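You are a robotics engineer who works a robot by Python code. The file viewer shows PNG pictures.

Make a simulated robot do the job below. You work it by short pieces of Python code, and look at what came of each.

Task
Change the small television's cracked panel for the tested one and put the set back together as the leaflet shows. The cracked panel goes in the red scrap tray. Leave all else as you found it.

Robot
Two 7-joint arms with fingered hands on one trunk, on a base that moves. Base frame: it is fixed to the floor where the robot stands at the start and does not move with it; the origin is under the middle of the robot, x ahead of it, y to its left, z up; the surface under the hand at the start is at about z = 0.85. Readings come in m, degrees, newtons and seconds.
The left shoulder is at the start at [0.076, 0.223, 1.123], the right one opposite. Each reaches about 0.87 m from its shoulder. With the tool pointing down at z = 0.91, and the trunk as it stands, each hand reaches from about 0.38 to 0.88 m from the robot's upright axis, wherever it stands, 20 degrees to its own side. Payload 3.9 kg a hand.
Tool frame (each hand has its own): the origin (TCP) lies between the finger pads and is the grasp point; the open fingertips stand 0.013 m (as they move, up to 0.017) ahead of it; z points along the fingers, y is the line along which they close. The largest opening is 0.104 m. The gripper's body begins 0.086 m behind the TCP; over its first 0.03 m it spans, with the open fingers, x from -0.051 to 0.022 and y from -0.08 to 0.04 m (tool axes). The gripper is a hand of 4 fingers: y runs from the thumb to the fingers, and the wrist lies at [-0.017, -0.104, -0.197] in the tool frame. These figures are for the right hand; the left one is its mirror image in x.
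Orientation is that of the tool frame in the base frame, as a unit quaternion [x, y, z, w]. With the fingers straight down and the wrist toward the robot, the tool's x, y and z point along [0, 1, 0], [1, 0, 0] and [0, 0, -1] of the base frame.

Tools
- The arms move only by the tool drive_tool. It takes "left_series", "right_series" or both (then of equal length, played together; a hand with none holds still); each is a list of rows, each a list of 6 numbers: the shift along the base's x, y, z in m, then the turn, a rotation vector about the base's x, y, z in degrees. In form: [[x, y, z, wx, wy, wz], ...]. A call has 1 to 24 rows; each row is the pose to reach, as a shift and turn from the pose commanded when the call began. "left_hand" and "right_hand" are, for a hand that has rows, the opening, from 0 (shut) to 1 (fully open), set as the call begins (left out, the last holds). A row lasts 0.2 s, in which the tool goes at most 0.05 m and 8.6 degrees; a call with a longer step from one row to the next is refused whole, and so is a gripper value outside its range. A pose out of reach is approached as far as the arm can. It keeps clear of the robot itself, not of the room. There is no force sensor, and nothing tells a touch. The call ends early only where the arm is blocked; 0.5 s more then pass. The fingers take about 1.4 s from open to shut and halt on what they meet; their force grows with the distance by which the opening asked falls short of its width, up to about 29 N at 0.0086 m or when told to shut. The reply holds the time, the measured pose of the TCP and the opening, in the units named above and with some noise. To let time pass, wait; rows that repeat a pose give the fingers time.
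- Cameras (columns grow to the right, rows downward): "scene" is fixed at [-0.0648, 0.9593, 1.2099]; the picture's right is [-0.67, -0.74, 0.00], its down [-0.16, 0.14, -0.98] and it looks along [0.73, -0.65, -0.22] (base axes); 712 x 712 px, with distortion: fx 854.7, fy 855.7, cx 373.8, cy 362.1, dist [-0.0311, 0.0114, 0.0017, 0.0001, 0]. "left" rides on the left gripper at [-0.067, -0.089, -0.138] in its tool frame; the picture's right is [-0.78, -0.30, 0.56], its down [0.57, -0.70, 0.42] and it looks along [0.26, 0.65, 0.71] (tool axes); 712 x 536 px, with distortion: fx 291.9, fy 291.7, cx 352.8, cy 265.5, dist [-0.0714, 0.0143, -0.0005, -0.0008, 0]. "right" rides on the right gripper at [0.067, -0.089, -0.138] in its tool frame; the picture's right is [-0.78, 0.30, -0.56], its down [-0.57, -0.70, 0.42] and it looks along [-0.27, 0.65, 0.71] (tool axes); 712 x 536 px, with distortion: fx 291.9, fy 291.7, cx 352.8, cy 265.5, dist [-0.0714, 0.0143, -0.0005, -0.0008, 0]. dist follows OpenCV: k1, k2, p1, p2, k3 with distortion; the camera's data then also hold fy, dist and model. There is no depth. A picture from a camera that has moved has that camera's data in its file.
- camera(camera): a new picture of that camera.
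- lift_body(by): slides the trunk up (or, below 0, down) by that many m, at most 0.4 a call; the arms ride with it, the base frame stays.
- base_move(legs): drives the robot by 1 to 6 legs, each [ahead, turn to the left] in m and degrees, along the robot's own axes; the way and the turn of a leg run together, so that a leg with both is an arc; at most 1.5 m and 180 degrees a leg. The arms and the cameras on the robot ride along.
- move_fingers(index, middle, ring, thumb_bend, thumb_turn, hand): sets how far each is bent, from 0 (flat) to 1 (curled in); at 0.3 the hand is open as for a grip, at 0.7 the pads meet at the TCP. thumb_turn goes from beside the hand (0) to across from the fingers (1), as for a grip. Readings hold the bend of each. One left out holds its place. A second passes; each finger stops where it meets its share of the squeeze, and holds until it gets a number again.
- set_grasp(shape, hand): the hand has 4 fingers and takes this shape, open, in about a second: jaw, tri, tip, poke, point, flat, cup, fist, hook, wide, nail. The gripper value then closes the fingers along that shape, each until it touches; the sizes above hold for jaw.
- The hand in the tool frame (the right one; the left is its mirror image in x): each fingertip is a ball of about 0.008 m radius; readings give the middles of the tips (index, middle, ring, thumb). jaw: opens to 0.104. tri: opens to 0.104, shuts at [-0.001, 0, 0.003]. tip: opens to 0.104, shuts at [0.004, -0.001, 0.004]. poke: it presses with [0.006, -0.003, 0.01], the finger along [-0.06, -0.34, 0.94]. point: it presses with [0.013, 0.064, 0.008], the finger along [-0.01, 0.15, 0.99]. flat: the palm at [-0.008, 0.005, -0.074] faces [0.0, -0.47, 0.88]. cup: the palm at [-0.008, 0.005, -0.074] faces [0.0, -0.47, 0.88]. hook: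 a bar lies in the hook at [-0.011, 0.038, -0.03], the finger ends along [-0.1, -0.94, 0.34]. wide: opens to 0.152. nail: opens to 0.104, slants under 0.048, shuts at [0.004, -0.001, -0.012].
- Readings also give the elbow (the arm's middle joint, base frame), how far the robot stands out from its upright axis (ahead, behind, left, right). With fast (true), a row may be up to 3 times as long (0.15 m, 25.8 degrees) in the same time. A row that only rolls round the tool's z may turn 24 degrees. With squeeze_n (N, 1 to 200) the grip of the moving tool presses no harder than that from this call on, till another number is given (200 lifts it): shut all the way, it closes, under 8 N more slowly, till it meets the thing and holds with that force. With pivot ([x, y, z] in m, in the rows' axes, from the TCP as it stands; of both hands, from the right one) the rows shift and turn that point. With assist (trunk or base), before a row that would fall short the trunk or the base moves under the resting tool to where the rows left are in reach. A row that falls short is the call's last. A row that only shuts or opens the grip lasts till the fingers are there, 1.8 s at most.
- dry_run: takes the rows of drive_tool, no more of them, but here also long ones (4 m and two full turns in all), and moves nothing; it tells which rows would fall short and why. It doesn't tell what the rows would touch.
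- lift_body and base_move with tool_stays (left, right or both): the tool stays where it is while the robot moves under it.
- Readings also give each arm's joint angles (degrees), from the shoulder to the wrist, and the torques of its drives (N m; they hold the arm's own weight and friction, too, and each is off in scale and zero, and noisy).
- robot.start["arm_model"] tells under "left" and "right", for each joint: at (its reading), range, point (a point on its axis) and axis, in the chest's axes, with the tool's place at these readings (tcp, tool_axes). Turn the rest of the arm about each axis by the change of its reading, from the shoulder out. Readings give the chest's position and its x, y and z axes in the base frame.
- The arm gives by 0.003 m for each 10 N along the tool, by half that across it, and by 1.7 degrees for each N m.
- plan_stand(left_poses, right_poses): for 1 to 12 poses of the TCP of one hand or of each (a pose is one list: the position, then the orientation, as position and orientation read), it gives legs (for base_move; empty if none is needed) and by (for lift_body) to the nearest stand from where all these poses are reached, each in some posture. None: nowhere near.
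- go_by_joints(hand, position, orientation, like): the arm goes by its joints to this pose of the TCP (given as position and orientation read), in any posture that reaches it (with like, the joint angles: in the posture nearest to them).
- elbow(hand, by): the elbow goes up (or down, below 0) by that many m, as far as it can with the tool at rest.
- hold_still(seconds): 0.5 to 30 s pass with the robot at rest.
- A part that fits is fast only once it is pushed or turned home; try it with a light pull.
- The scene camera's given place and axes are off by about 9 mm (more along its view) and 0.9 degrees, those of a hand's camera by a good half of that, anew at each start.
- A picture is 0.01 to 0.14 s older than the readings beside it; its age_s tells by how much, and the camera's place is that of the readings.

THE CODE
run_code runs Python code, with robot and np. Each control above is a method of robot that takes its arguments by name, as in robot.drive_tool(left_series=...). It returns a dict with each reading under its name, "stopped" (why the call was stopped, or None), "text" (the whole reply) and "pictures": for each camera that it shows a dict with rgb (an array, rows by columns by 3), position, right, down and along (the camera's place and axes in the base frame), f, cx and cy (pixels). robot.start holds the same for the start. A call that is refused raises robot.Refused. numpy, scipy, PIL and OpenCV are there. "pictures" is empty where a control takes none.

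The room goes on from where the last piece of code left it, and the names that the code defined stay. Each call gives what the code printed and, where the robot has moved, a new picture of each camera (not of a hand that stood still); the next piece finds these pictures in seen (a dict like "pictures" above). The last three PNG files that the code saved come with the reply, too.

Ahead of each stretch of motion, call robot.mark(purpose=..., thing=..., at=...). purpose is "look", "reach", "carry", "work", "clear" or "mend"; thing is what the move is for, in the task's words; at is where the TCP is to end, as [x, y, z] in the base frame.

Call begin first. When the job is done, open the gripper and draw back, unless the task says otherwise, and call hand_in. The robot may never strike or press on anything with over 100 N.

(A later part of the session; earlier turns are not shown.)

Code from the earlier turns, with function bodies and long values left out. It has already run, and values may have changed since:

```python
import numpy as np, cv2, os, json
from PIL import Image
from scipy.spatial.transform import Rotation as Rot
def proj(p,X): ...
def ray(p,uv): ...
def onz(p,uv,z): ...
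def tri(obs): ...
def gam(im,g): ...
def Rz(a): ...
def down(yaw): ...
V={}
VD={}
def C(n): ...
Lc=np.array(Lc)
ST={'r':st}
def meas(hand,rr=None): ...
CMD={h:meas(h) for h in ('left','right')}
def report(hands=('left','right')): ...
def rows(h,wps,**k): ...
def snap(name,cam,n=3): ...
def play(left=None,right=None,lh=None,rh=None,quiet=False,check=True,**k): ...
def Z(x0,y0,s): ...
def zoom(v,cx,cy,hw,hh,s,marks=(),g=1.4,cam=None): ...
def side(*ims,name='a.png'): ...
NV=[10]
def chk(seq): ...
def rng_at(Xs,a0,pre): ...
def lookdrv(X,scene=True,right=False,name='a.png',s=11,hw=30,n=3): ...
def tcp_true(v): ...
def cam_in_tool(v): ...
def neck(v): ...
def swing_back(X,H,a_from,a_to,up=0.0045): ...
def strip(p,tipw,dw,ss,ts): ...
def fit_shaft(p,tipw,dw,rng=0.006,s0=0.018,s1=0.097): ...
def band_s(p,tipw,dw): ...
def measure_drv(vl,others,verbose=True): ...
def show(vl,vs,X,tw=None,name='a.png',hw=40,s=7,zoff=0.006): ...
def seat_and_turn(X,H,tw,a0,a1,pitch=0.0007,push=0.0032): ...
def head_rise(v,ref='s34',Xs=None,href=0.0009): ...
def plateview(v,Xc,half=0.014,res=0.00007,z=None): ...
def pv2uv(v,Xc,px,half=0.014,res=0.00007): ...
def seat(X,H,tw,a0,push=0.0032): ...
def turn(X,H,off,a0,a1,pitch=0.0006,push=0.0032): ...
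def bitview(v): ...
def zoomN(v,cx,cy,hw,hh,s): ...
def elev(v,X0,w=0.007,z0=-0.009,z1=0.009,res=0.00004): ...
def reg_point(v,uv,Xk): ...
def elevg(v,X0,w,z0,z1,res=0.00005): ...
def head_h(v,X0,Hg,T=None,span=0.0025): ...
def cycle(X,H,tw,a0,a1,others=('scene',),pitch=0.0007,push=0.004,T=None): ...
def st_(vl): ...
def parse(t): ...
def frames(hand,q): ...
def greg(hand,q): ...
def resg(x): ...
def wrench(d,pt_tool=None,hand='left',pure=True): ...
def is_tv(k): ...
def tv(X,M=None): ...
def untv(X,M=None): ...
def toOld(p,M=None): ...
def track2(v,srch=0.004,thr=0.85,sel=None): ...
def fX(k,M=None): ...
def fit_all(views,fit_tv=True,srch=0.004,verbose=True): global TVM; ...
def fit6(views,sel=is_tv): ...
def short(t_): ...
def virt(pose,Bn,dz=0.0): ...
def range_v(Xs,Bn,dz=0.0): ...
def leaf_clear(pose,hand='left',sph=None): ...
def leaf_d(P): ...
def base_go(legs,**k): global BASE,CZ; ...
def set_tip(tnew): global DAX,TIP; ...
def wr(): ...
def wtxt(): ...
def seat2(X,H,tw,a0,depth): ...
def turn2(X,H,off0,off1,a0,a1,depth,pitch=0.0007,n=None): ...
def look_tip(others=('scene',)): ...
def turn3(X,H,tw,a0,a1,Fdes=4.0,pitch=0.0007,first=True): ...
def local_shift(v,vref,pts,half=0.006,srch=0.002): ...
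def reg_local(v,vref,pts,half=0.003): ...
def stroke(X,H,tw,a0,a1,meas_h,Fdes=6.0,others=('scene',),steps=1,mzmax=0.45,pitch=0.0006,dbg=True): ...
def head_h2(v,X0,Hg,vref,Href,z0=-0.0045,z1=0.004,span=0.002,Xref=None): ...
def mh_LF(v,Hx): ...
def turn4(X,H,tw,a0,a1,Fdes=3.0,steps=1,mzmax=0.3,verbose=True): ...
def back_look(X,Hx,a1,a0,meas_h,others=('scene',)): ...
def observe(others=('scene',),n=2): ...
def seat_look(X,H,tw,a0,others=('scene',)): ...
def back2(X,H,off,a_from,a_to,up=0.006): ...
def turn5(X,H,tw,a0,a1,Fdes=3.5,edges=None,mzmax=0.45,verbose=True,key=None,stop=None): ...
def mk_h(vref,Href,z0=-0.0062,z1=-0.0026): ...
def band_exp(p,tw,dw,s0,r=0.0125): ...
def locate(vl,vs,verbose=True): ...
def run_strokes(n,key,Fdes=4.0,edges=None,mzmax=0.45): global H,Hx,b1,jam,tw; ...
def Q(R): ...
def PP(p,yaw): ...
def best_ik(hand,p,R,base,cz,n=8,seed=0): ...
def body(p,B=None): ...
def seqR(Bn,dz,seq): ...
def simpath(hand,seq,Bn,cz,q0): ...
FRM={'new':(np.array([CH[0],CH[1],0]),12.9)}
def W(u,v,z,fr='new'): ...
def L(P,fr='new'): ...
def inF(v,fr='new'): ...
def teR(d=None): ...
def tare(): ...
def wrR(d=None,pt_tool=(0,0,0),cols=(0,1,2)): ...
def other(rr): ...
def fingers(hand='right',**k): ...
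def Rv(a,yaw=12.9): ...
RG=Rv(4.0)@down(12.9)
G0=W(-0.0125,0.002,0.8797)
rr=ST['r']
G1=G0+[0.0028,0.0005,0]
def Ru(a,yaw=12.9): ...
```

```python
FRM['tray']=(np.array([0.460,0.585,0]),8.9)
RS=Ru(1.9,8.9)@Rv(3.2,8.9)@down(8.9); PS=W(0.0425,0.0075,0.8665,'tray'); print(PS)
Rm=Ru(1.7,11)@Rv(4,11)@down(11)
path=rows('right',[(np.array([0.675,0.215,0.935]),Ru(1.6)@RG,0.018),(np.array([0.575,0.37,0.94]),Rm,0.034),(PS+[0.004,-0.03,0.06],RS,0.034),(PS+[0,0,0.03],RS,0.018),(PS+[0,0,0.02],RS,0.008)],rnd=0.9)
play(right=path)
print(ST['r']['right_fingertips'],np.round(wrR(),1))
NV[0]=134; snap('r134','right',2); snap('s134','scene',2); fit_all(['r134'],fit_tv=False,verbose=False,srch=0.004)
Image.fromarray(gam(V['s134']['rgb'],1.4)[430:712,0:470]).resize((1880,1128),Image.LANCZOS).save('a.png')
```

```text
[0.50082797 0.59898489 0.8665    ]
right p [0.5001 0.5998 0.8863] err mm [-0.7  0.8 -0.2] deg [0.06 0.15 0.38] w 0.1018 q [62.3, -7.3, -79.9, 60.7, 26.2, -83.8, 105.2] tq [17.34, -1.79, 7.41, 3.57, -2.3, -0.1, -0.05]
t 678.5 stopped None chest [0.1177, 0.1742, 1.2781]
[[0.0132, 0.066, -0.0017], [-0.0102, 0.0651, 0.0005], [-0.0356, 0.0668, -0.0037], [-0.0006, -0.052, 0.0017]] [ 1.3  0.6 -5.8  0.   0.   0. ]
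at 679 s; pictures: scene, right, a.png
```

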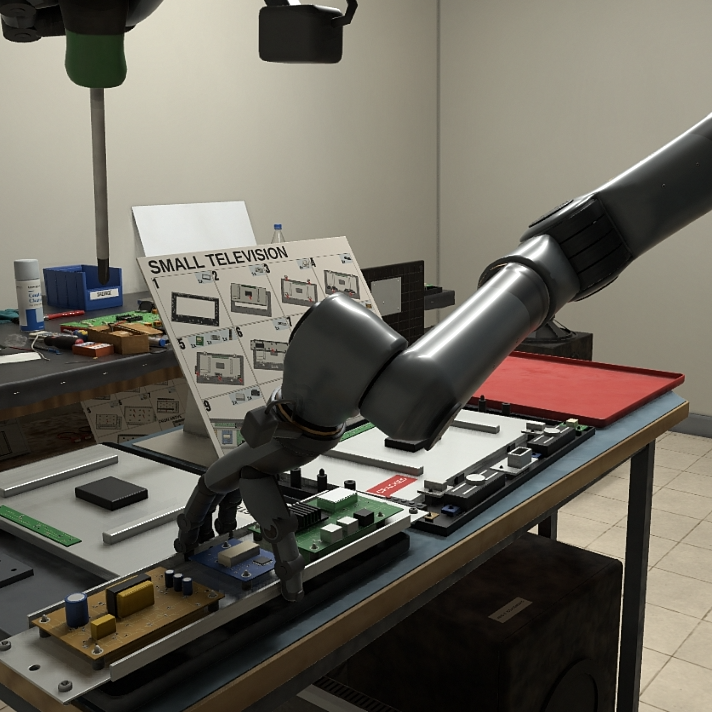

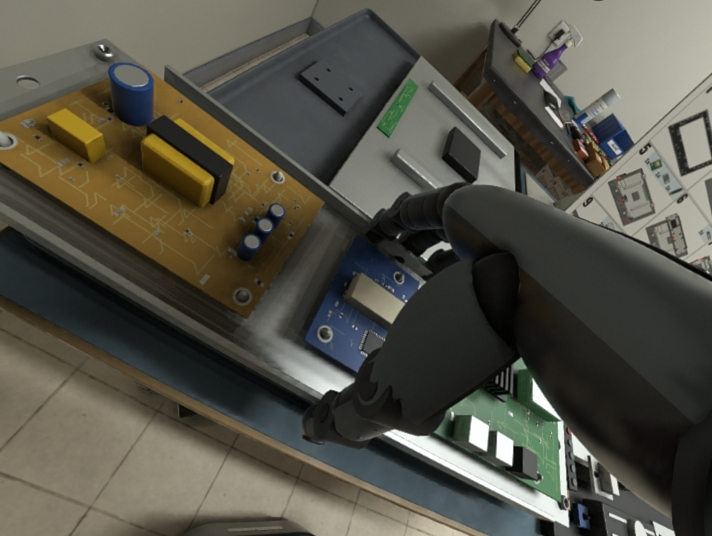

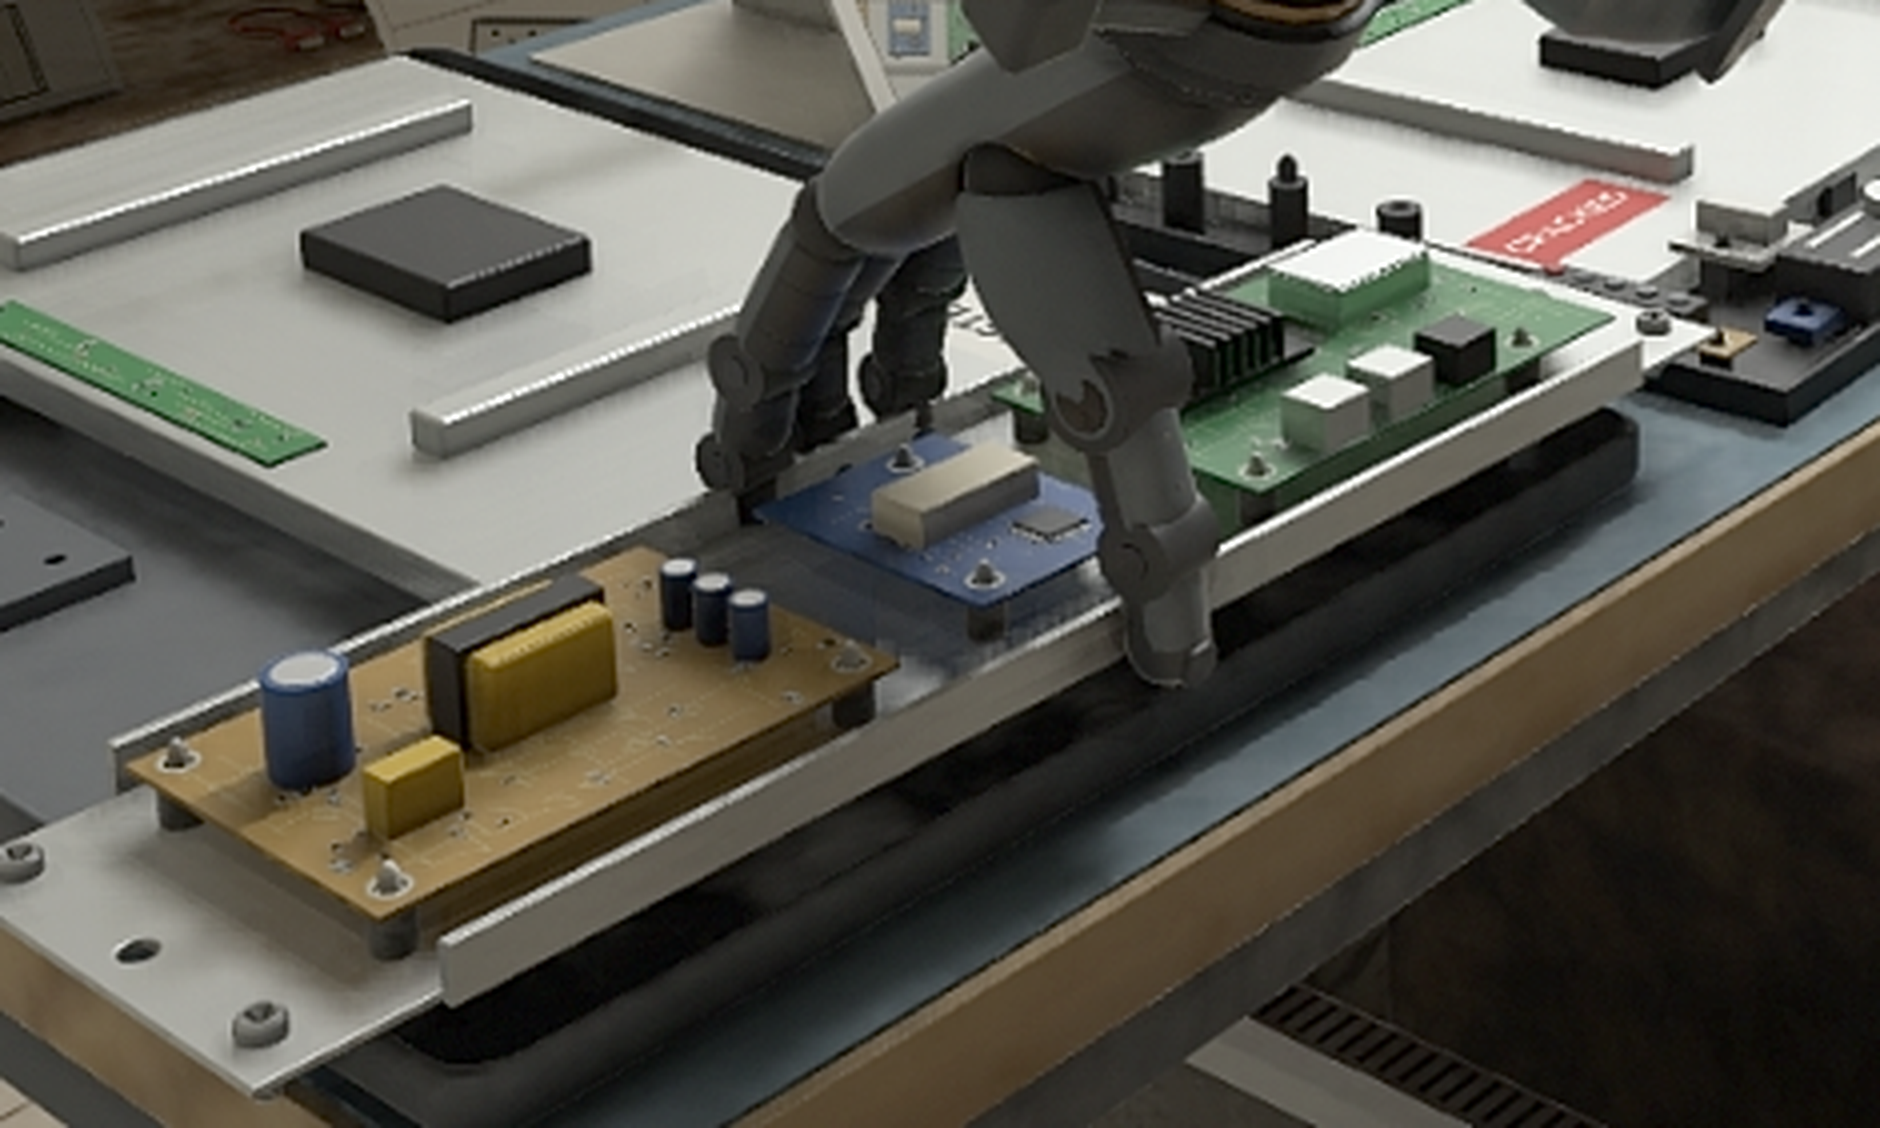

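```python
import inspect
snap('r135','right',3); snap('s135','scene',3)
Image.fromarray(gam(V['r135']['rgb'],1.3)).resize((1424,1072),Image.LANCZOS).save('a.png')
Image.fromarray(gam(V['s135']['rgb'],1.3)).resize((1424,1424),Image.LANCZOS).save('b.png')
print(CMD['right'],meas('right'))
print(ST['r'].keys())
```

```text
(array([0.50082797, 0.59898489, 0.8865    ]), array([[-0.15462533,  0.98613307, -0.06027086],
       [ 0.9874167 ,  0.15629764,  0.02406874],
       [ 0.03315518, -0.05579082, -0.99789184]])) (array([0.5001, 0.5998, 0.8863]), array([[-0.16106789,  0.984932  , -0.06297694],
       [ 0.98633944,  0.16287318,  0.0246342 ],
       [ 0.03452026, -0.05814886, -0.99771091]]))
dict_keys(['stopped', 'text', 'time_s', 'left_position', 'left_orientation', 'left_width', 'left_shape', 'left_bend', 'left_fingertips', 'left_joint angles', 'left_joint torques', 'left_elbow', 'right_position', 'right_orientation', 'right_width', 'right_shape', 'right_bend', 'right_fingertips', 'right_joint angles', 'right_joint torques', 'right_elbow', "right joints allow a turn about the tool's z of", 'trunk travel left (down, up)', 'robot x, y, heading', 'stands out', 'chest position', 'chest axes', 'pictures'])
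at 679 s; pictures: a.png, b.png
```

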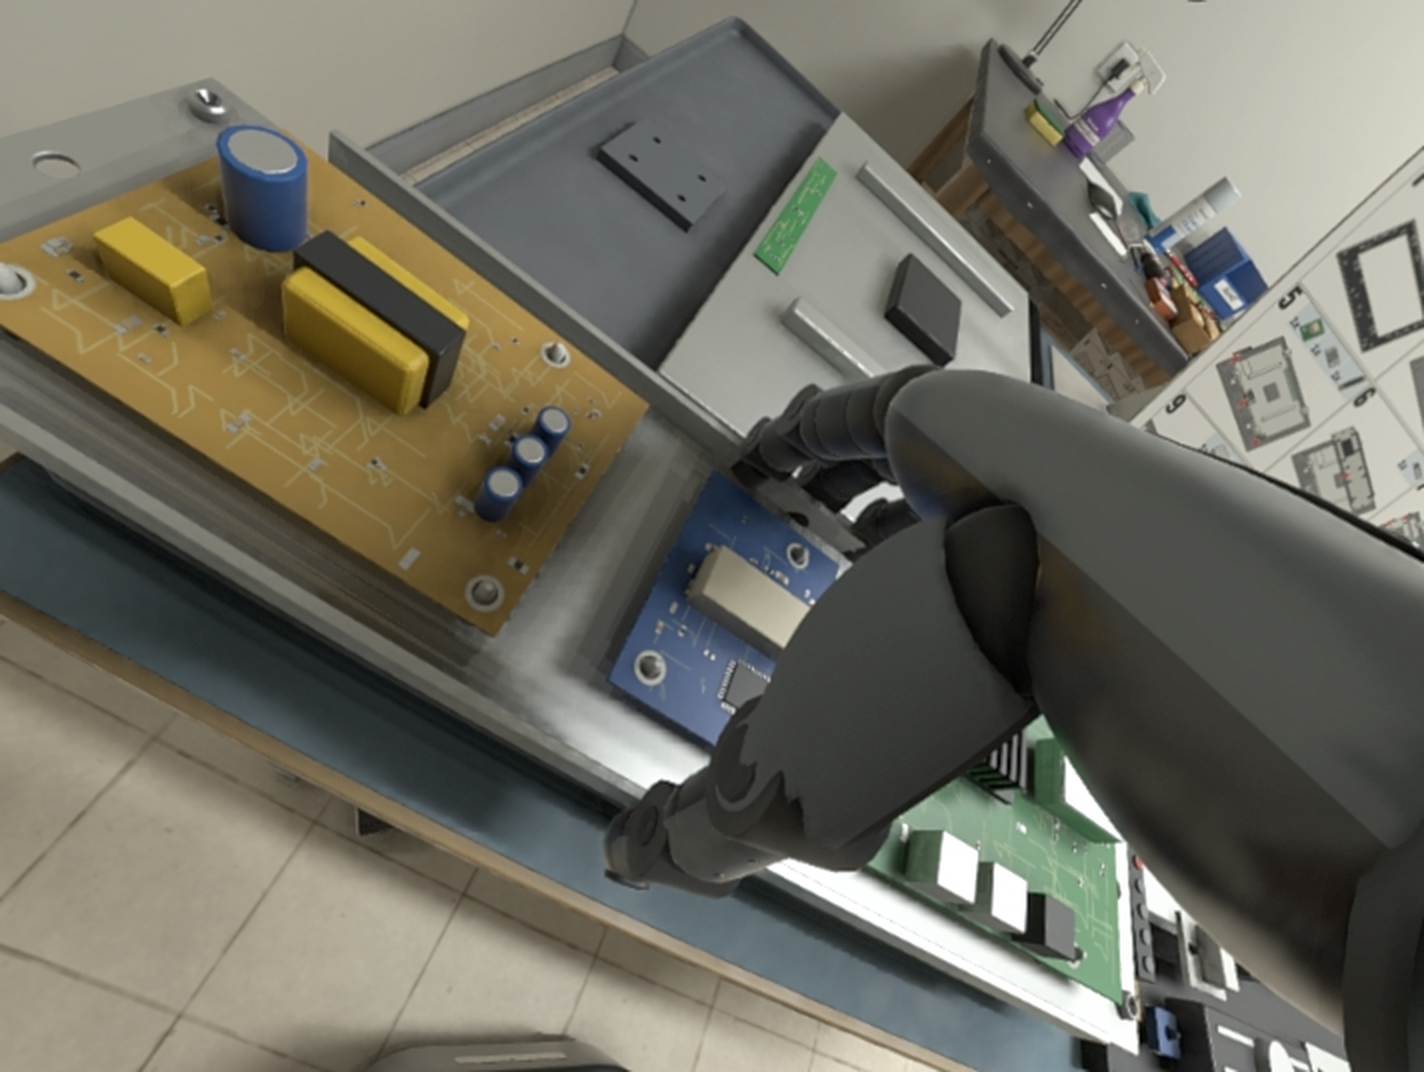

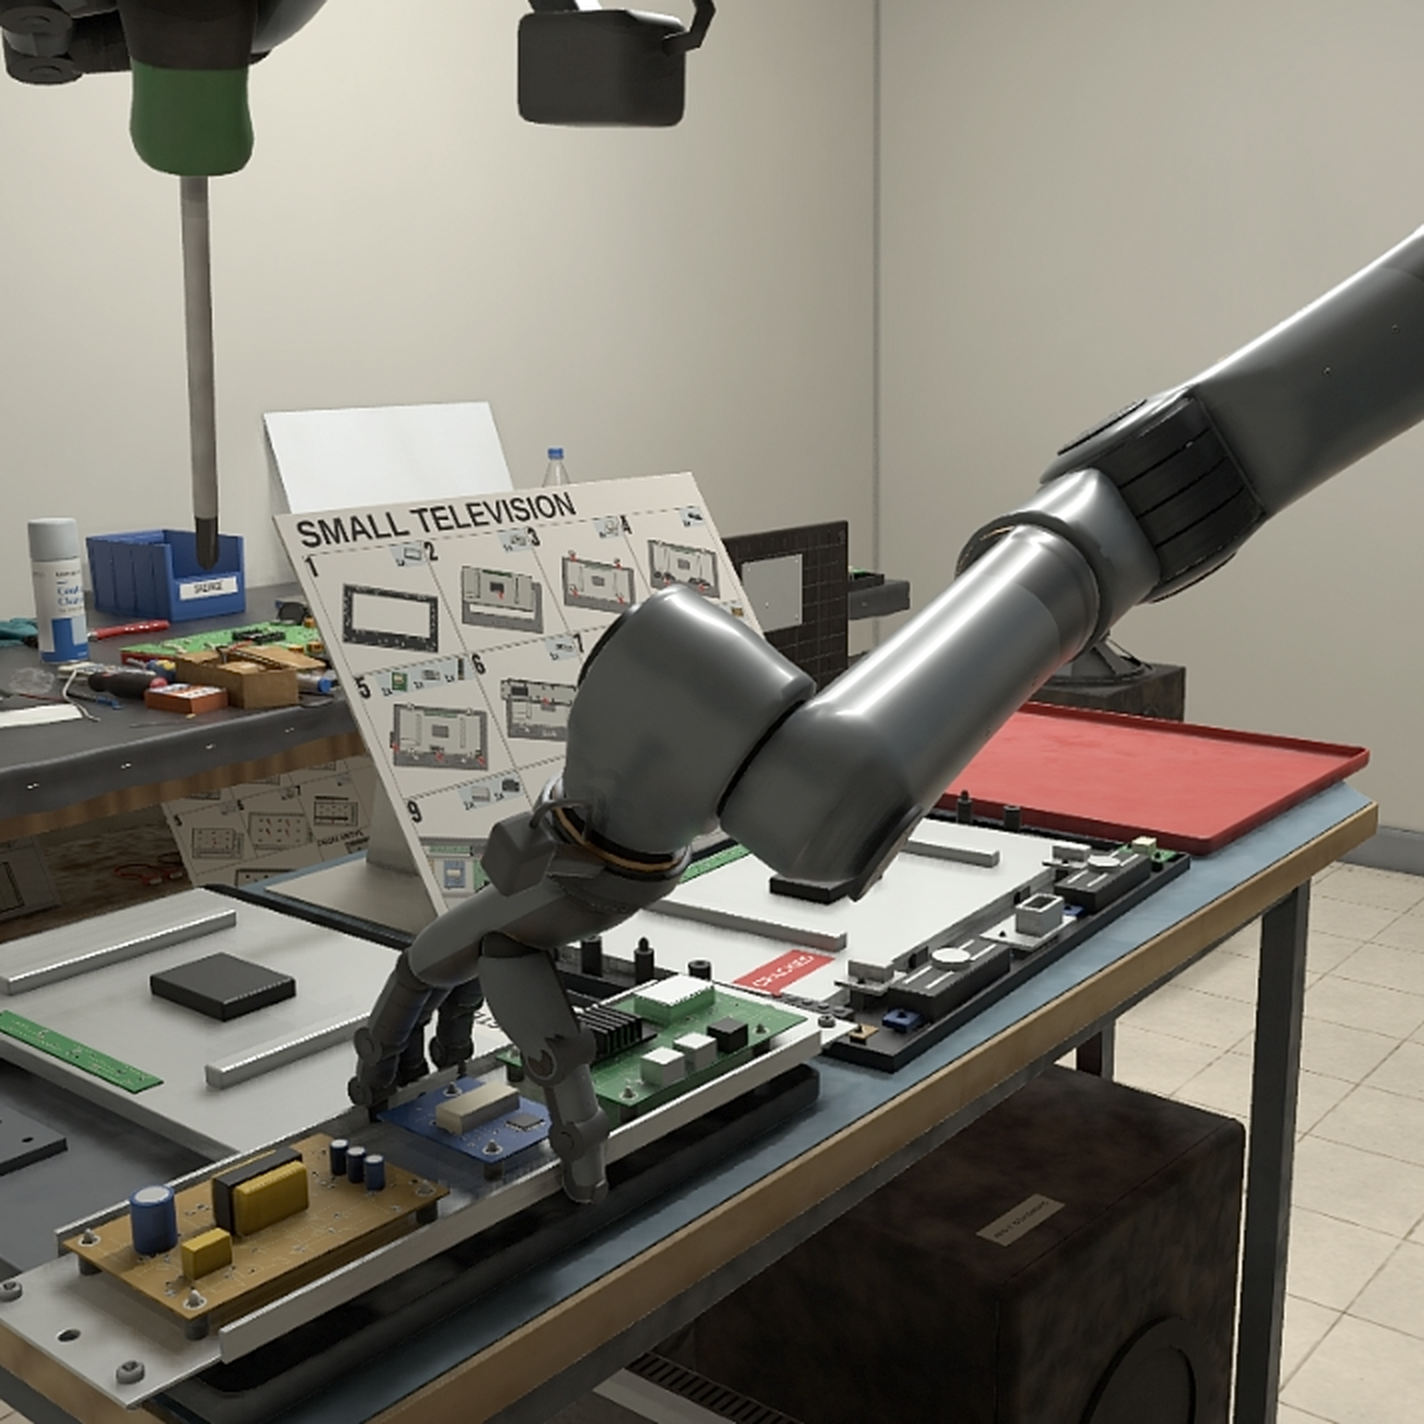

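```python
VD['r135']=VD.get('r134',np.zeros(6))
h=lambda x,y: np.array([x/2-.25,y/2-.25])
for nm,a,b in [('LF',h(207,100),h(8,1288)),('RN',h(1131,1005),h(827,1019)),('hole',h(57,164),h(69,1335))]:
    X,e=tri([(C('r135'),a),(C('s135'),b)]); print(nm,np.round(L(X,'tray'),4),e)
X=onz(C('s135'),h(130,1368),0.891); print('LN',L(X,'tray'))
# tray rim overlay
pts=[W(u,v,0.865,'tray') for u,v in[(0,0.175),(0,-0.175),(0.05,0.175),(0.05,-0.175),(0.1,0.175)]]
side(zoom('s135',90,660,90,52,6,[(proj(C('s135'),p),(255,0,0)) for p in pts],g=1.9),name='a.png')
side(zoom('s135',390,540,70,52,7,[(proj(C('s135'),p),(255,0,0)) for p in pts],g=1.9),name='b.png')
print(ST['r']['right_fingertips'], [np.round(L(meas('right')[0]+meas('right')[1]@np.array(t),'tray'),4) for t in ST['r']['right_fingertips']])
```

```text
LF [0.0923 0.2012 0.8898] [array([ 0. , -0.2]), array([0.1, 0.1])]
RN [ 0.0138 -0.1922  0.8844] [array([0.6, 0.2]), array([-0.1,  0.4])]
hole [0.052  0.2008 0.8864] [array([ 0., -0.]), array([0., 0.])]
LN [0.01069613 0.2021201  0.891     ]
[[0.0132, 0.066, -0.0017], [-0.0102, 0.0651, 0.0005], [-0.0356, 0.0668, -0.0037], [-0.0006, -0.052, 0.0017]] [array([0.1078, 0.0221, 0.8846]), array([ 0.1069, -0.0012,  0.8817]), array([ 0.109 , -0.0267,  0.8849]), array([-0.0101,  0.0074,  0.8876])]
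at 679 s; pictures: a.png, b.png
```

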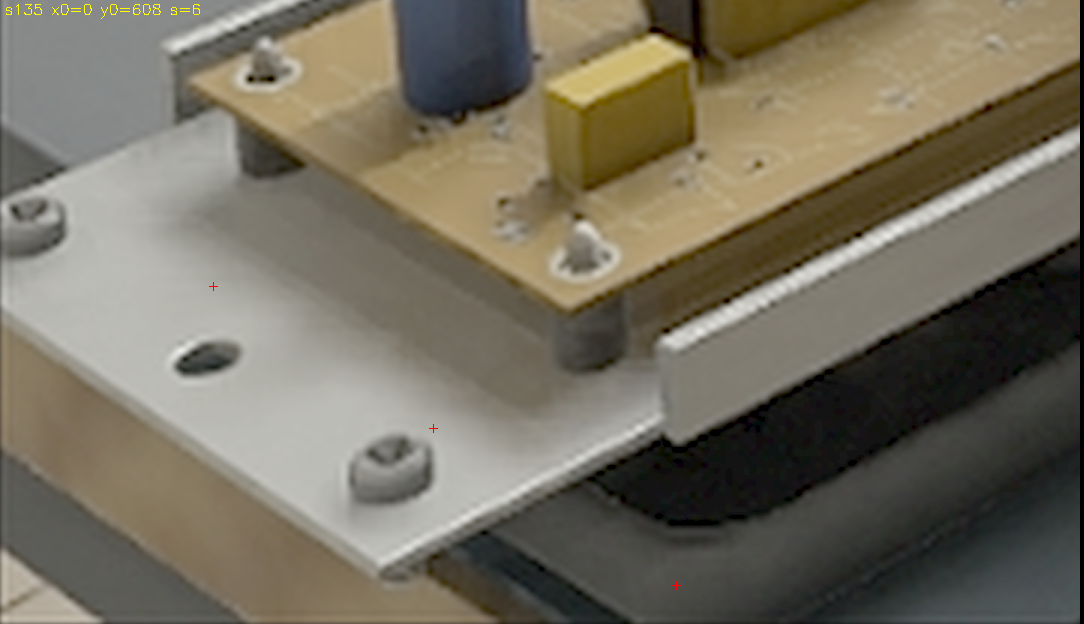

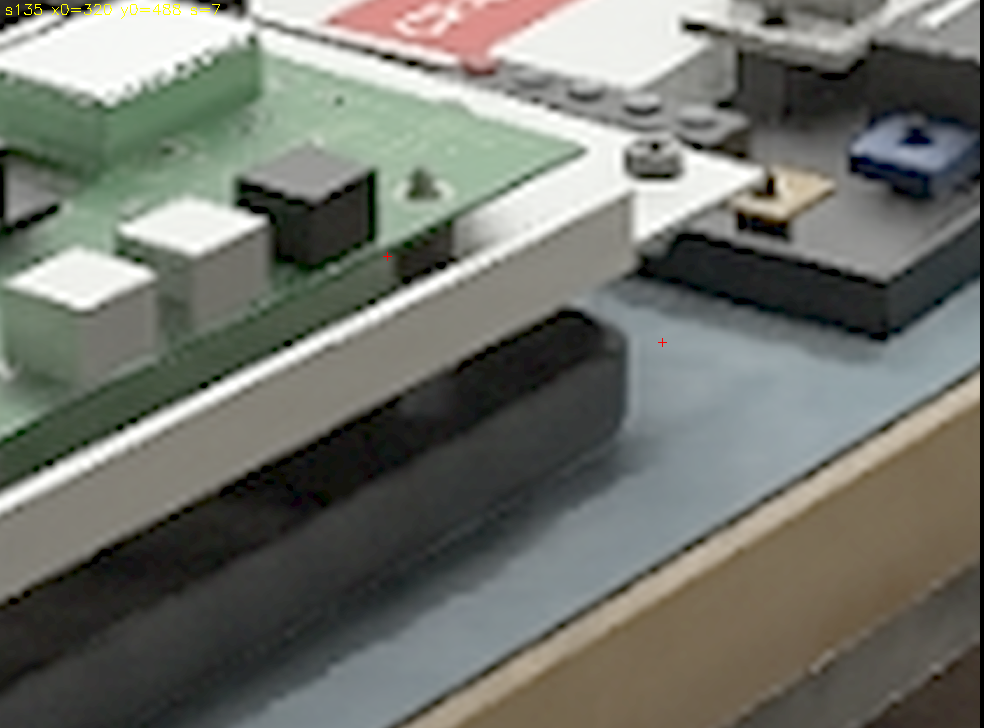

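```python
tare()
play(right=rows('right',[(PS+[0,0,0.006],RS,0.006),(PS+[0,0,0.001],RS,0.002)]))
print(np.round(wrR(),1))
snap('r136','right',3); snap('s136','scene',3); VD['r136']=VD['r135']
side(zoom('s136',90,660,90,52,5,g=1.9),zoom('s136',390,550,70,52,5,g=1.9),name='a.png')
```

```text
right p [0.4992 0.5987 0.8681] err mm [-1.6 -0.3  0.6] deg [-0.1   0.13  0.47] w 0.1018 q [69.6, -6.2, -91.2, 60.4, 38.1, -78.3, 112.4] tq [17.77, -0.12, 7.48, 0.23, -1.92, -0.32, -0.04]
t 680.4 stopped None chest [0.1179, 0.1739, 1.2772]
[-1.7 -0.2  2.8  0.   0.   0. ]
at 680 s; pictures: scene, right, a.png
```

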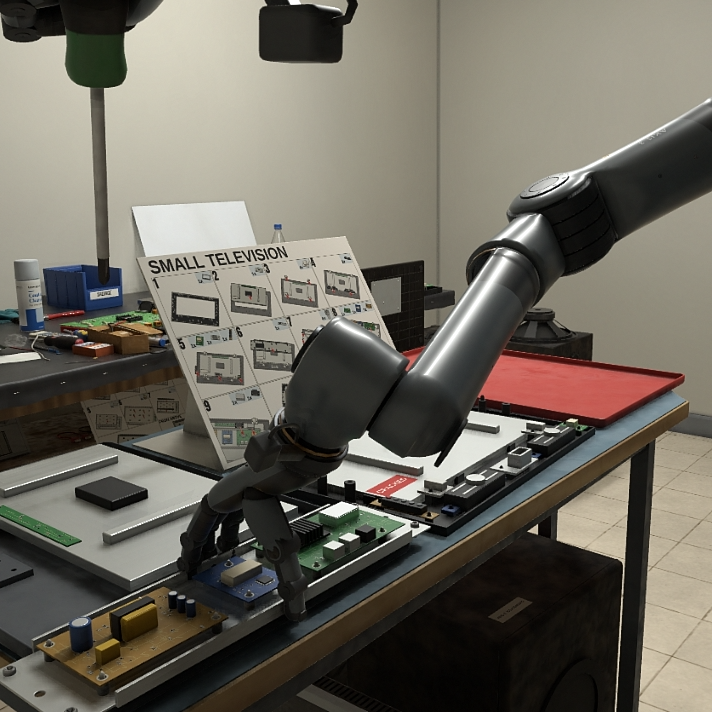

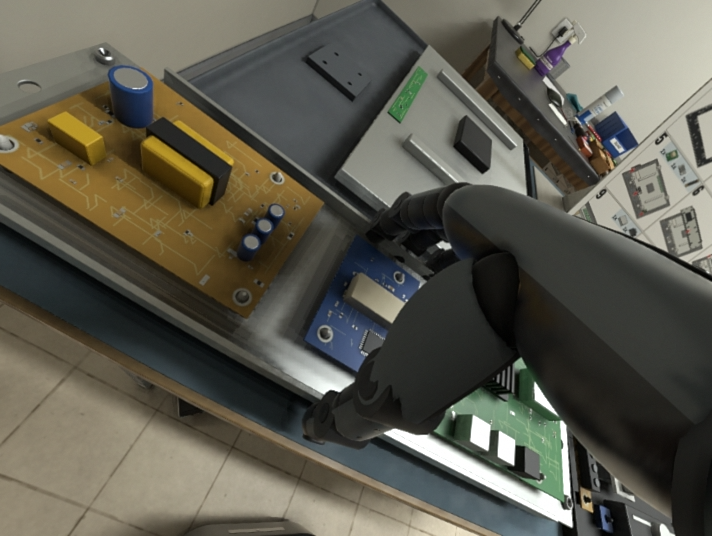

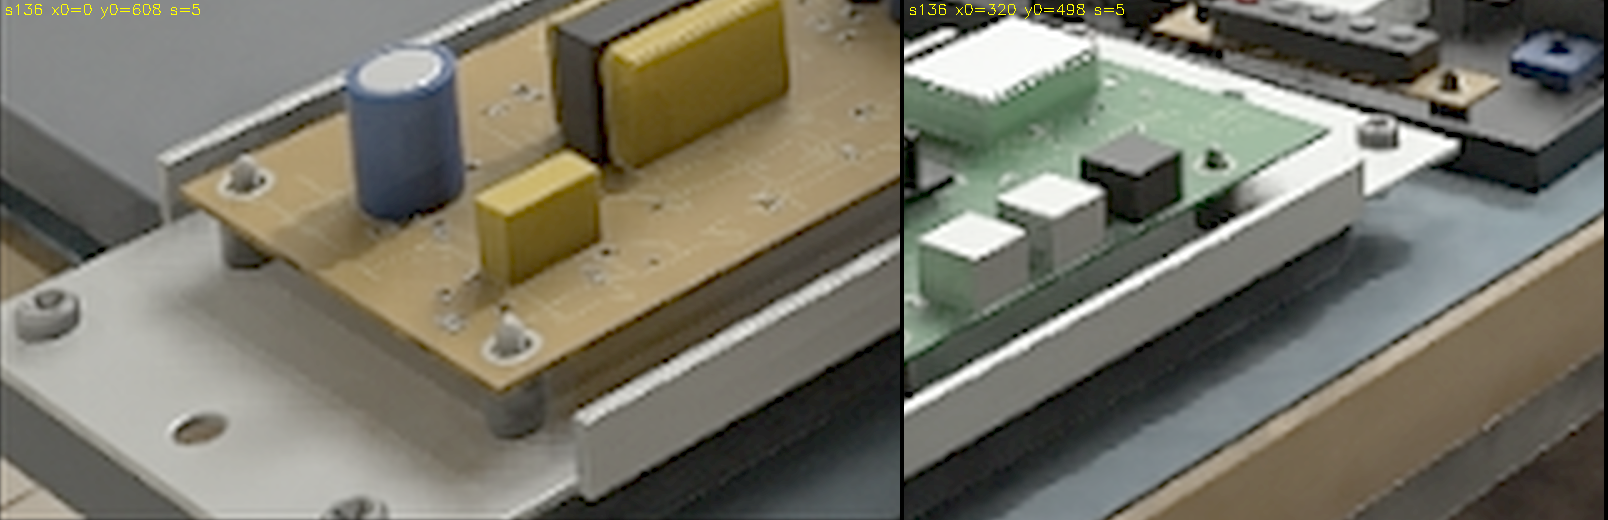

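```python
side(zoom('r136',70,70,60,35,8),zoom('r136',565,500,25,25,8),name='a.png')
zs=Z(0,608,5); zs2=Z(320,498,5)
print(L(onz(C('s136'),zs(200,428),0.867),'tray'), L(onz(C('s135'),h(69,1335),0.8864),'tray'))
# height from the scene camera alone, with the plan position of the hover less the hand's shift
def z_at(v,uv,P0):
    p=C(v); d=ray(p,uv)[0]; t=((P0-p['position'])[:2]@d[:2])/(d[:2]@d[:2]); return (p['position']+d*t)
sh=np.array([-0.0009,-0.0011,0])
print('hole',L(z_at('s136',zs(200,428),W(0.052,0.2008,0,'tray')+sh),'tray'))
print('RN',L(z_at('s136',zs2(1378-904,125),W(0.0138,-0.1922,0,'tray')+sh),'tray'))
```

```text
[0.04952972 0.20048407 0.867     ] [0.05208069 0.20082225 0.8864    ]
hole [0.0509072  0.19978643 0.86606205]
RN [ 0.01293316 -0.19300617  0.87035683]
at 680 s; pictures: a.png
```

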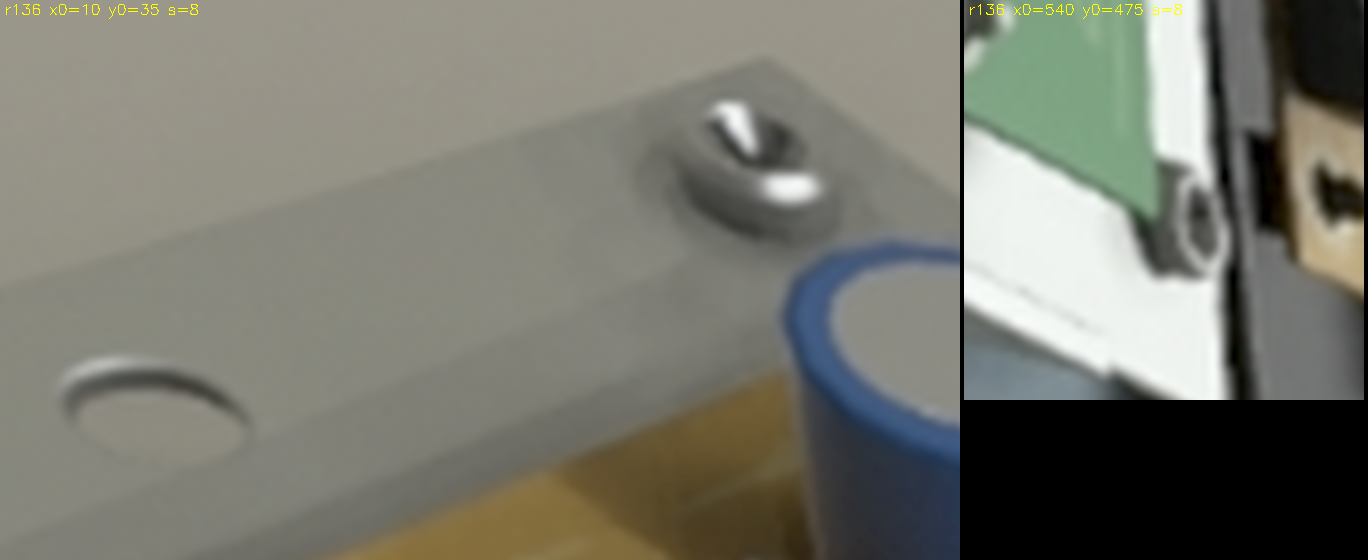

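```python
robot.mark(purpose='clear',thing='chassis',at=[float(x) for x in PS+[-0.01,-0.03,0.10]])
p0=PS+[-0.0005,-0.0003,0.0005]
play(right=[(p0,RS)],rh=0.85)
rr=ST['r']; print(rr['right_fingertips'],rr['right_bend'],np.round(wrR(),1))
snap('r137','right',2); snap('s137','scene',2); VD['r137']=VD['r135']
```

```text
right p [0.4999 0.5981 0.868 ] err mm [-0.4 -0.6  1. ] deg [-0.03  0.06  0.06] w 0.1302 q [71.0, -5.9, -92.4, 60.8, 39.7, -78.0, 113.5] tq [15.89, -0.07, 6.99, 0.74, -1.48, -0.18, 0.03]
t 682.8 stopped None chest [0.1173, 0.1737, 1.2758]
[[0.0139, 0.0718, -0.0049], [-0.0108, 0.0717, -0.0043], [-0.0356, 0.0731, -0.0073], [-0.0002, -0.0722, -0.004]] [0.23, 0.23, 0.21, 0.0, 0.97] [-0.8 -0.8  5.5  0.   0.   0. ]
at 683 s; pictures: scene, right
```

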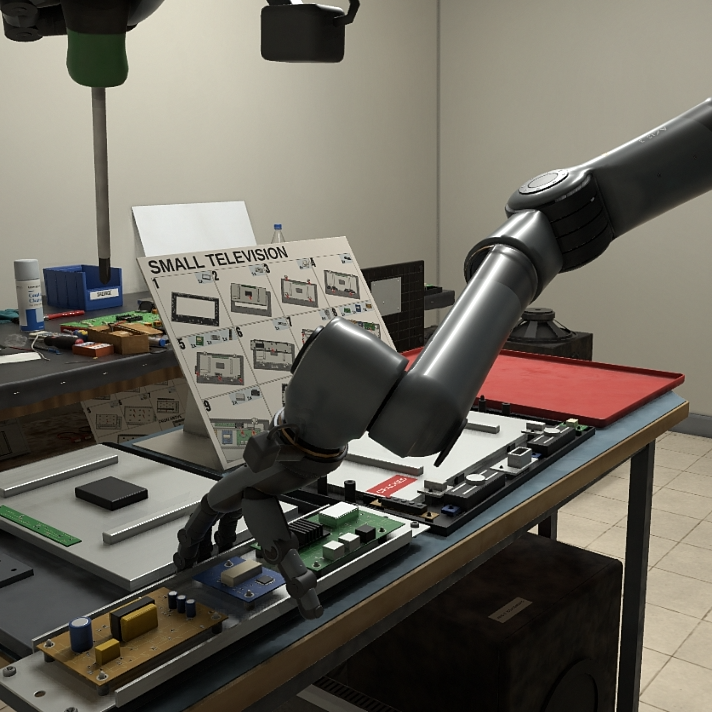

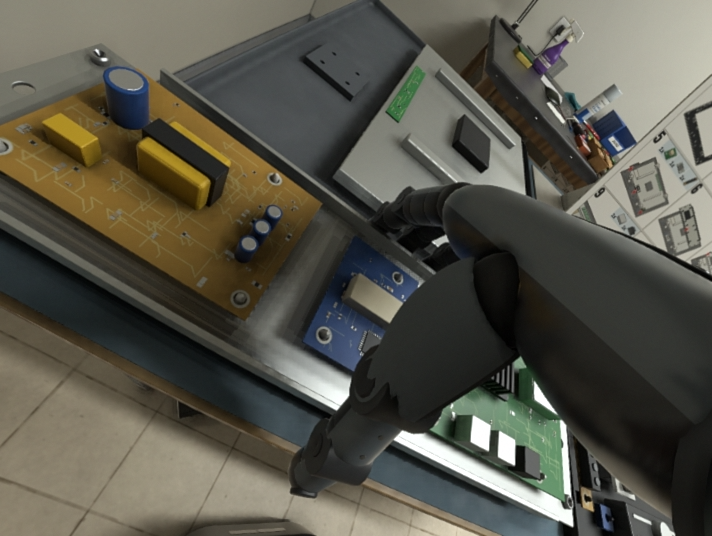

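```python
for k in V:
    if k[1:].isdigit() and int(k[1:])>=118:
        p=V[k]; print(k,np.round(p['position'],3), np.round(p['poses']['right'][0],3) if 'poses' in p else '', k in VD)
print([k for k in V if not(k[1:].isdigit() and int(k[1:])>=118)])
print(FRM, Lc)
```

```text
l118 [0.851 0.108 0.993] [ 0.108 -0.523  1.03 ] True
s118 [-0.065  0.959  1.21 ] [ 0.108 -0.523  1.03 ] False
l119 [ 0.741 -0.088  0.993] [ 0.107 -0.524  1.029] True
s119 [-0.065  0.959  1.21 ] [ 0.107 -0.524  1.029] False
l120 [0.848 0.109 1.001] [ 0.108 -0.525  1.029] True
s120 [-0.065  0.959  1.21 ] [ 0.108 -0.525  1.029] False
l121 [0.761 0.495 0.999] [ 0.531 -0.386  1.03 ] True
s121 [-0.065  0.959  1.21 ] [ 0.531 -0.386  1.03 ] False
r121 [ 0.423 -0.369  1.168] [ 0.531 -0.386  1.03 ] False
l122 [0.76  0.493 0.993] [ 0.531 -0.388  1.032] True
s122 [-0.065  0.959  1.21 ] [ 0.531 -0.388  1.032] False
l123 [0.593 0.352 0.992] [ 0.531 -0.388  1.03 ] True
s123 [-0.065  0.959  1.21 ] [ 0.531 -0.388  1.03 ] False
l124 [0.187 0.788 1.266] [ 0.771 -0.069  1.03 ] False
r124 [ 0.67  -0.114  1.168] [ 0.771 -0.069  1.03 ] True
s124 [-0.065  0.959  1.21 ] [ 0.771 -0.069  1.03 ] False
r125 [0.585 0.1   1.133] [0.689 0.064 0.995] True
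s125 [-0.065  0.959  1.21 ] [0.689 0.064 0.995] False
r126 [0.603 0.247 1.019] [0.703 0.201 0.881] True
s126 [-0.065  0.959  1.21 ] [0.703 0.201 0.881] False
r127 [0.605 0.247 1.022] [0.703 0.201 0.884] True
s127 [-0.065  0.959  1.21 ] [0.703 0.201 0.884] False
r128 [0.603 0.246 1.03 ] [0.702 0.202 0.892] True
s128 [-0.065  0.959  1.21 ] [0.702 0.202 0.892] False
r129 [0.605 0.246 1.022] [0.704 0.202 0.883] True
s129 [-0.065  0.959  1.21 ] [0.704 0.202 0.883] False
r130 [0.601 0.246 1.024] [0.692 0.2   0.878] True
s130 [-0.065  0.959  1.21 ] [0.692 0.2   0.878] False
l130 [0.187 0.788 1.265] [0.692 0.2   0.878] False
r131 [0.602 0.247 1.023] [0.694 0.2   0.879] False
s131 [-0.065  0.959  1.21 ] [0.694 0.2   0.879] False
l131 [0.187 0.788 1.265] [0.694 0.2   0.879] False
r132 [0.605 0.246 1.032] [0.693 0.199 0.887] True
s132 [-0.065  0.959  1.21 ] [0.693 0.199 0.887] False
r133 [0.605 0.245 1.056] [0.695 0.198 0.91 ] True
s133 [-0.065  0.959  1.21 ] [0.695 0.198 0.91 ] False
r134 [0.413 0.649 1.03 ] [0.5   0.6   0.886] True
s134 [-0.065  0.959  1.21 ] [0.5   0.6   0.886] False
r135 [0.413 0.649 1.03 ] [0.5   0.6   0.886] True
s135 [-0.065  0.959  1.21 ] [0.5   0.6   0.886] False
r136 [0.411 0.648 1.012] [0.499 0.599 0.868] True
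s136 [-0.065  0.959  1.21 ] [0.499 0.599 0.868] False
r137 [0.413 0.647 1.013] [0.5   0.598 0.868] True
s137 [-0.065  0.959  1.21 ] [0.5   0.598 0.868] False
['s0', 'l0', 'r0', 'l1', 'r1', 'l2', 'r2', 's2', 'l3', 's3', 'l4', 'l5', 'l6', 'l7', 'r7', 's7', 'l11', 's11', 'r11', 'l12', 's12', 'r12', 'l13', 's13', 'r13', 'l14', 's14', 'r14', 'l15', 's15', 'r15', 'l16', 's16', 'r16', 'l17', 's17', 'r18', 'l18', 's18', 'r19', 'l19', 's19', 'r20', 'l20', 's20', 'r21', 'l21', 's21', 'r22', 'l22', 's22', 'r23', 'l23', 's23', 'r24', 'l24', 's24', 'r25', 'l25', 's25', 'r26', 'l26', 's26', 'l31', 's31', 'l32', 's32', 'l33', 's33', 'l34', 's34', 'l35', 's35', 'l36', 's36', 'l37', 's37', 'l38', 's38', 'l39', 's39', 'l40', 's40', 'l41', 's41', 'l42', 's42', 'l43', 's43', 'l44', 's44', 'l45', 's45', 'l46', 's46', 'l47', 's47', 'l48', 's48', 'l49', 's49', 'l50', 's50', 'l51', 's51', 'l52', 's52', 'l53', 's53', 'l54', 's54', 'r54', 'l55', 's55', 'r55', 'l56', 's56', 'l57', 's57', 'l58', 's58', 'l59', 's59', 'l59b', 'l60', 's60', 'l61', 's61', 'l62', 's62', 'l63', 's63', 'l64', 's64', 'l65', 's65', 'l66', 's66', 'l67', 's67', 'l68', 's68', 'l69', 's69', 'l70', 's70', 'l71', 's71', 'l72', 's72', 'l73', 's73', 'l74', 's74', 'l75', 's75', 'l76', 's76', 'l77', 's77', 'l78', 's78', 'l79', 's79', 'l80', 's80', 'l81', 's81', 'l82', 's82', 'l83', 's83', 'l84', 's84', 'l85', 's85', 'l86', 's86', 'l87', 's87', 'l88', 's88', 'l89', 's89', 'l90', 's90', 'l91', 's91', 'l92', 's92', 'l93', 's93', 'l94', 's94', 'l95', 's95', 'l96', 's96', 'l97', 's97', 'l98', 's98', 'l99', 's99', 'l100', 's100', 'l101', 's101', 'l102', 's102', 'l103', 's103', 'l104', 's104', 'l105', 's105', 'l106', 's106', 'l107', 's107', 'l108', 's108', 'l109', 's109', 'l110', 's110', 'l111', 's111', 'l112', 's112', 'l113', 's113', 'l114',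 's114', 'l115', 's115', 'l116', 's116', 'l117', 's117', 's130b', 'r130b']
{'new': (array([0.7038961 , 0.19904465, 0.        ]), 12.9), 'old': (array([0.69427845, 0.20096119, 0.        ]), np.float64(10.27778916050012)), 'tray': (array([0.46 , 0.585, 0.   ]), 8.9)} [[0.94664933 0.45019121 1.12831897]
 [1.00865179 0.04055051 1.12825578]
 [0.80374386 0.42771122 0.86971256]
 [0.86683596 0.02060538 0.87208142]]
at 683 s; pictures: none, as the robot has not moved
```

```python
CL0={'NL':(-0.118,0.133),'NR':(-0.118,-0.133),'FL':(0.10,0.133),'FR':(0.10,-0.133)}
def frame_of(v):
    n=int(''.join(c for c in v if c.isdigit())); return n
for nm,(u,v) in CL0.items():
    out=[]
    for k in V:
        if V[k]['cam']=='scene': continue
        n=frame_of(k); 
        p=inF(k,'new' if n>=75 else 'old'); X=np.array([u,v,0.872]); uv=proj(p,X)
        if 20<uv[0]<692 and 20<uv[1]<516:
            d=X-p['position']; out.append((round(np.linalg.norm(d),3),k,np.round(uv).astype(int).tolist(),round(np.degrees(np.arctan2(d[1],d[0]))),round(np.degrees(np.arcsin(-d[2]/np.linalg.norm(d))))))
    print(nm,sorted(out)[:22])
```

```text
NL [(np.float64(0.223), 'r18', [59, 177], 74, 30), (np.float64(0.234), 'l52', [500, 136], -148, 32), (np.float64(0.237), 'l51', [503, 130], -148, 32), (np.float64(0.248), 'l47', [498, 149], -149, 33), (np.float64(0.248), 'l48', [498, 149], -149, 33), (np.float64(0.248), 'l49', [498, 149], -149, 33), (np.float64(0.248), 'l50', [498, 149], -149, 33), (np.float64(0.249), 'l41', [479, 156], -150, 33), (np.float64(0.251), 'l46', [494, 148], -149, 34), (np.float64(0.252), 'l45', [488, 150], -149, 34), (np.float64(0.253), 'l32', [479, 174], -149, 34), (np.float64(0.255), 'l40', [484, 152], -150, 34), (np.float64(0.256), 'l31', [486, 173], -148, 35), (np.float64(0.256),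 'l38', [486, 163], -149, 34), (np.float64(0.256), 'l39', [483, 156], -149, 35), (np.float64(0.256), 'l44', [487, 148], -150, 34), (np.float64(0.258), 'l34', [481, 171], -149, 34), (np.float64(0.258), 'l36', [487, 169], -149, 34), (np.float64(0.258), 'l37', [486, 165], -149, 35), (np.float64(0.269), 'l14', [484, 128], -94, 34), (np.float64(0.287), 'l122', [410, 67], -150, 24), (np.float64(0.291), 'l121', [420, 59], -150, 25)]
NR [(np.float64(0.234), 'l97', [431, 53], 154, 33), (np.float64(0.238), 'l96', [444, 46], 155, 34), (np.float64(0.246), 'l94', [419, 104], 149, 34), (np.float64(0.247), 'l92', [411, 102], 149, 33), (np.float64(0.249), 'l91', [418, 103], 149, 35), (np.float64(0.249), 'l95', [429, 98], 149, 35), (np.float64(0.25), 'l85', [399, 113], 149, 34), (np.float64(0.25), 'l89', [398, 110], 148, 34), (np.float64(0.251), 'l87', [399, 111], 148, 34), (np.float64(0.251), 'l93', [421, 98], 148, 35), (np.float64(0.254), 'l84', [410, 99], 149, 36), (np.float64(0.255), 'l86', [405, 107], 148, 36), (np.float64(0.256), 'l88', [405, 102], 149, 36), (np.float64(0.256), 'l90', [406, 100], 148, 36), (np.float64(0.261), 'r125', [229, 452], -79, 76), (np.float64(0.33), 'r124', [94, 239], 98, 61), (np.float64(0.36), 'r2', [161, 266], 41, 65), (np.float64(0.381), 'r0', [249, 281], -12, 62), (np.float64(0.403), 'r1', [349, 460], -83, 57), (np.float64(0.426), 'l52', [545, 333], -114, 17), (np.float64(0.428), 'l51', [549, 327], -115, 17), (np.float64(0.435), 'l41', [539, 344], -116, 18)]
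FL [(np.float64(0.187), 'l60', [652, 170], -104, 49), (np.float64(0.188), 'l59', [689, 148], -108, 51), (np.float64(0.188), 'l59b', [688, 147], -109, 52), (np.float64(0.188), 'l77', [654, 182], -105, 49), (np.float64(0.188), 'l83', [664, 173], -106, 50), (np.float64(0.189), 'l68', [643, 184], -104, 49), (np.float64(0.189), 'l79', [651, 183], -106, 50), (np.float64(0.189), 'l81', [652, 185], -106, 49), (np.float64(0.19), 'l71', [644, 179], -104, 49), (np.float64(0.19), 'l74', [646, 181], -104, 49), (np.float64(0.192), 'l65', [646, 180], -104, 50), (np.float64(0.193), 'l76', [666, 169], -105, 51), (np.float64(0.193), 'l78', [658, 173], -106, 51), (np.float64(0.194), 'l62', [658, 160], -104, 50), (np.float64(0.194), 'l70', [652, 175], -104, 50), (np.float64(0.194), 'l73', [651, 167], -105, 51), (np.float64(0.194), 'l82', [658, 175], -106, 51), (np.float64(0.195), 'l63', [649, 168], -105, 51), (np.float64(0.195), 'l80', [660, 173], -105, 51), (np.float64(0.196), 'l64', [650, 173], -105, 51), (np.float64(0.196), 'l67', [647, 174], -104, 50), (np.float64(0.238), 'r126', [249, 112], 20, 36)]
FR [(np.float64(0.219), 'l119', [479, 81], 50, 32), (np.float64(0.284), 'l98', [402, 86], 32, 26), (np.float64(0.303), 'r126', [495, 314], -48, 27), (np.float64(0.304), 'r127', [493, 315], -48, 28), (np.float64(0.304), 'r129', [492, 316], -48, 28), (np.float64(0.305), 'r130b', [503, 303], -48, 28), (np.float64(0.306), 'r128', [487, 318], -48, 29), (np.float64(0.306), 'r130', [505, 301], -48, 28), (np.float64(0.306), 'r131', [502, 304], -48, 28), (np.float64(0.308), 'r132', [496, 304], -48, 29), (np.float64(0.319), 'r133', [477, 310], -47, 33), (np.float64(0.348), 'r125', [345, 259], -15, 47), (np.float64(0.383), 'r124', [310, 239], 39, 49), (np.float64(0.406), 'l59', [630, 377], -96, 21), (np.float64(0.406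), 'l59b', [629, 377], -96, 21), (np.float64(0.41), 'l83', [600, 381], -95, 21), (np.float64(0.411), 'l60', [586, 367], -94, 20), (np.float64(0.411), 'l77', [595, 383], -95, 20), (np.float64(0.412), 'l79', [594, 385], -95, 20), (np.float64(0.412), 'l81', [594, 385], -95, 20), (np.float64(0.413), 'l68', [579, 377], -94, 20), (np.float64(0.413), 'l76', [601, 377], -95, 21)]
at 683 s; pictures: none, as the robot has not moved
```

```python
def zc(k,nm,fr,hw=0.035,px=520,z=0.872,g=1.3):
    u,v=CL0[nm]; p=inF(k,fr); X=np.array([u,v,z]); uv=proj(p,X); r_=p['f']*hw/np.linalg.norm(X-p['position'])
    return zoom(k,uv[0],uv[1],r_,r_,px/2/r_,g=g)
a=[zc('l60','FL','old'),zc('r126','FL','new'),zc('r133','FL','new')]
b=[zc('l52','NL','old'),zc('l122','NL','new'),zc('s135','NL','new')]
c=[zc('l97','NR','new'),zc('r125','NR','new'),zc('l119','FR','new')]
side(*a,name='a.png'); side(*b,name='b.png'); side(*c,name='c.png')
```

```text
at 683 s; pictures: a.png, b.png, c.png
```

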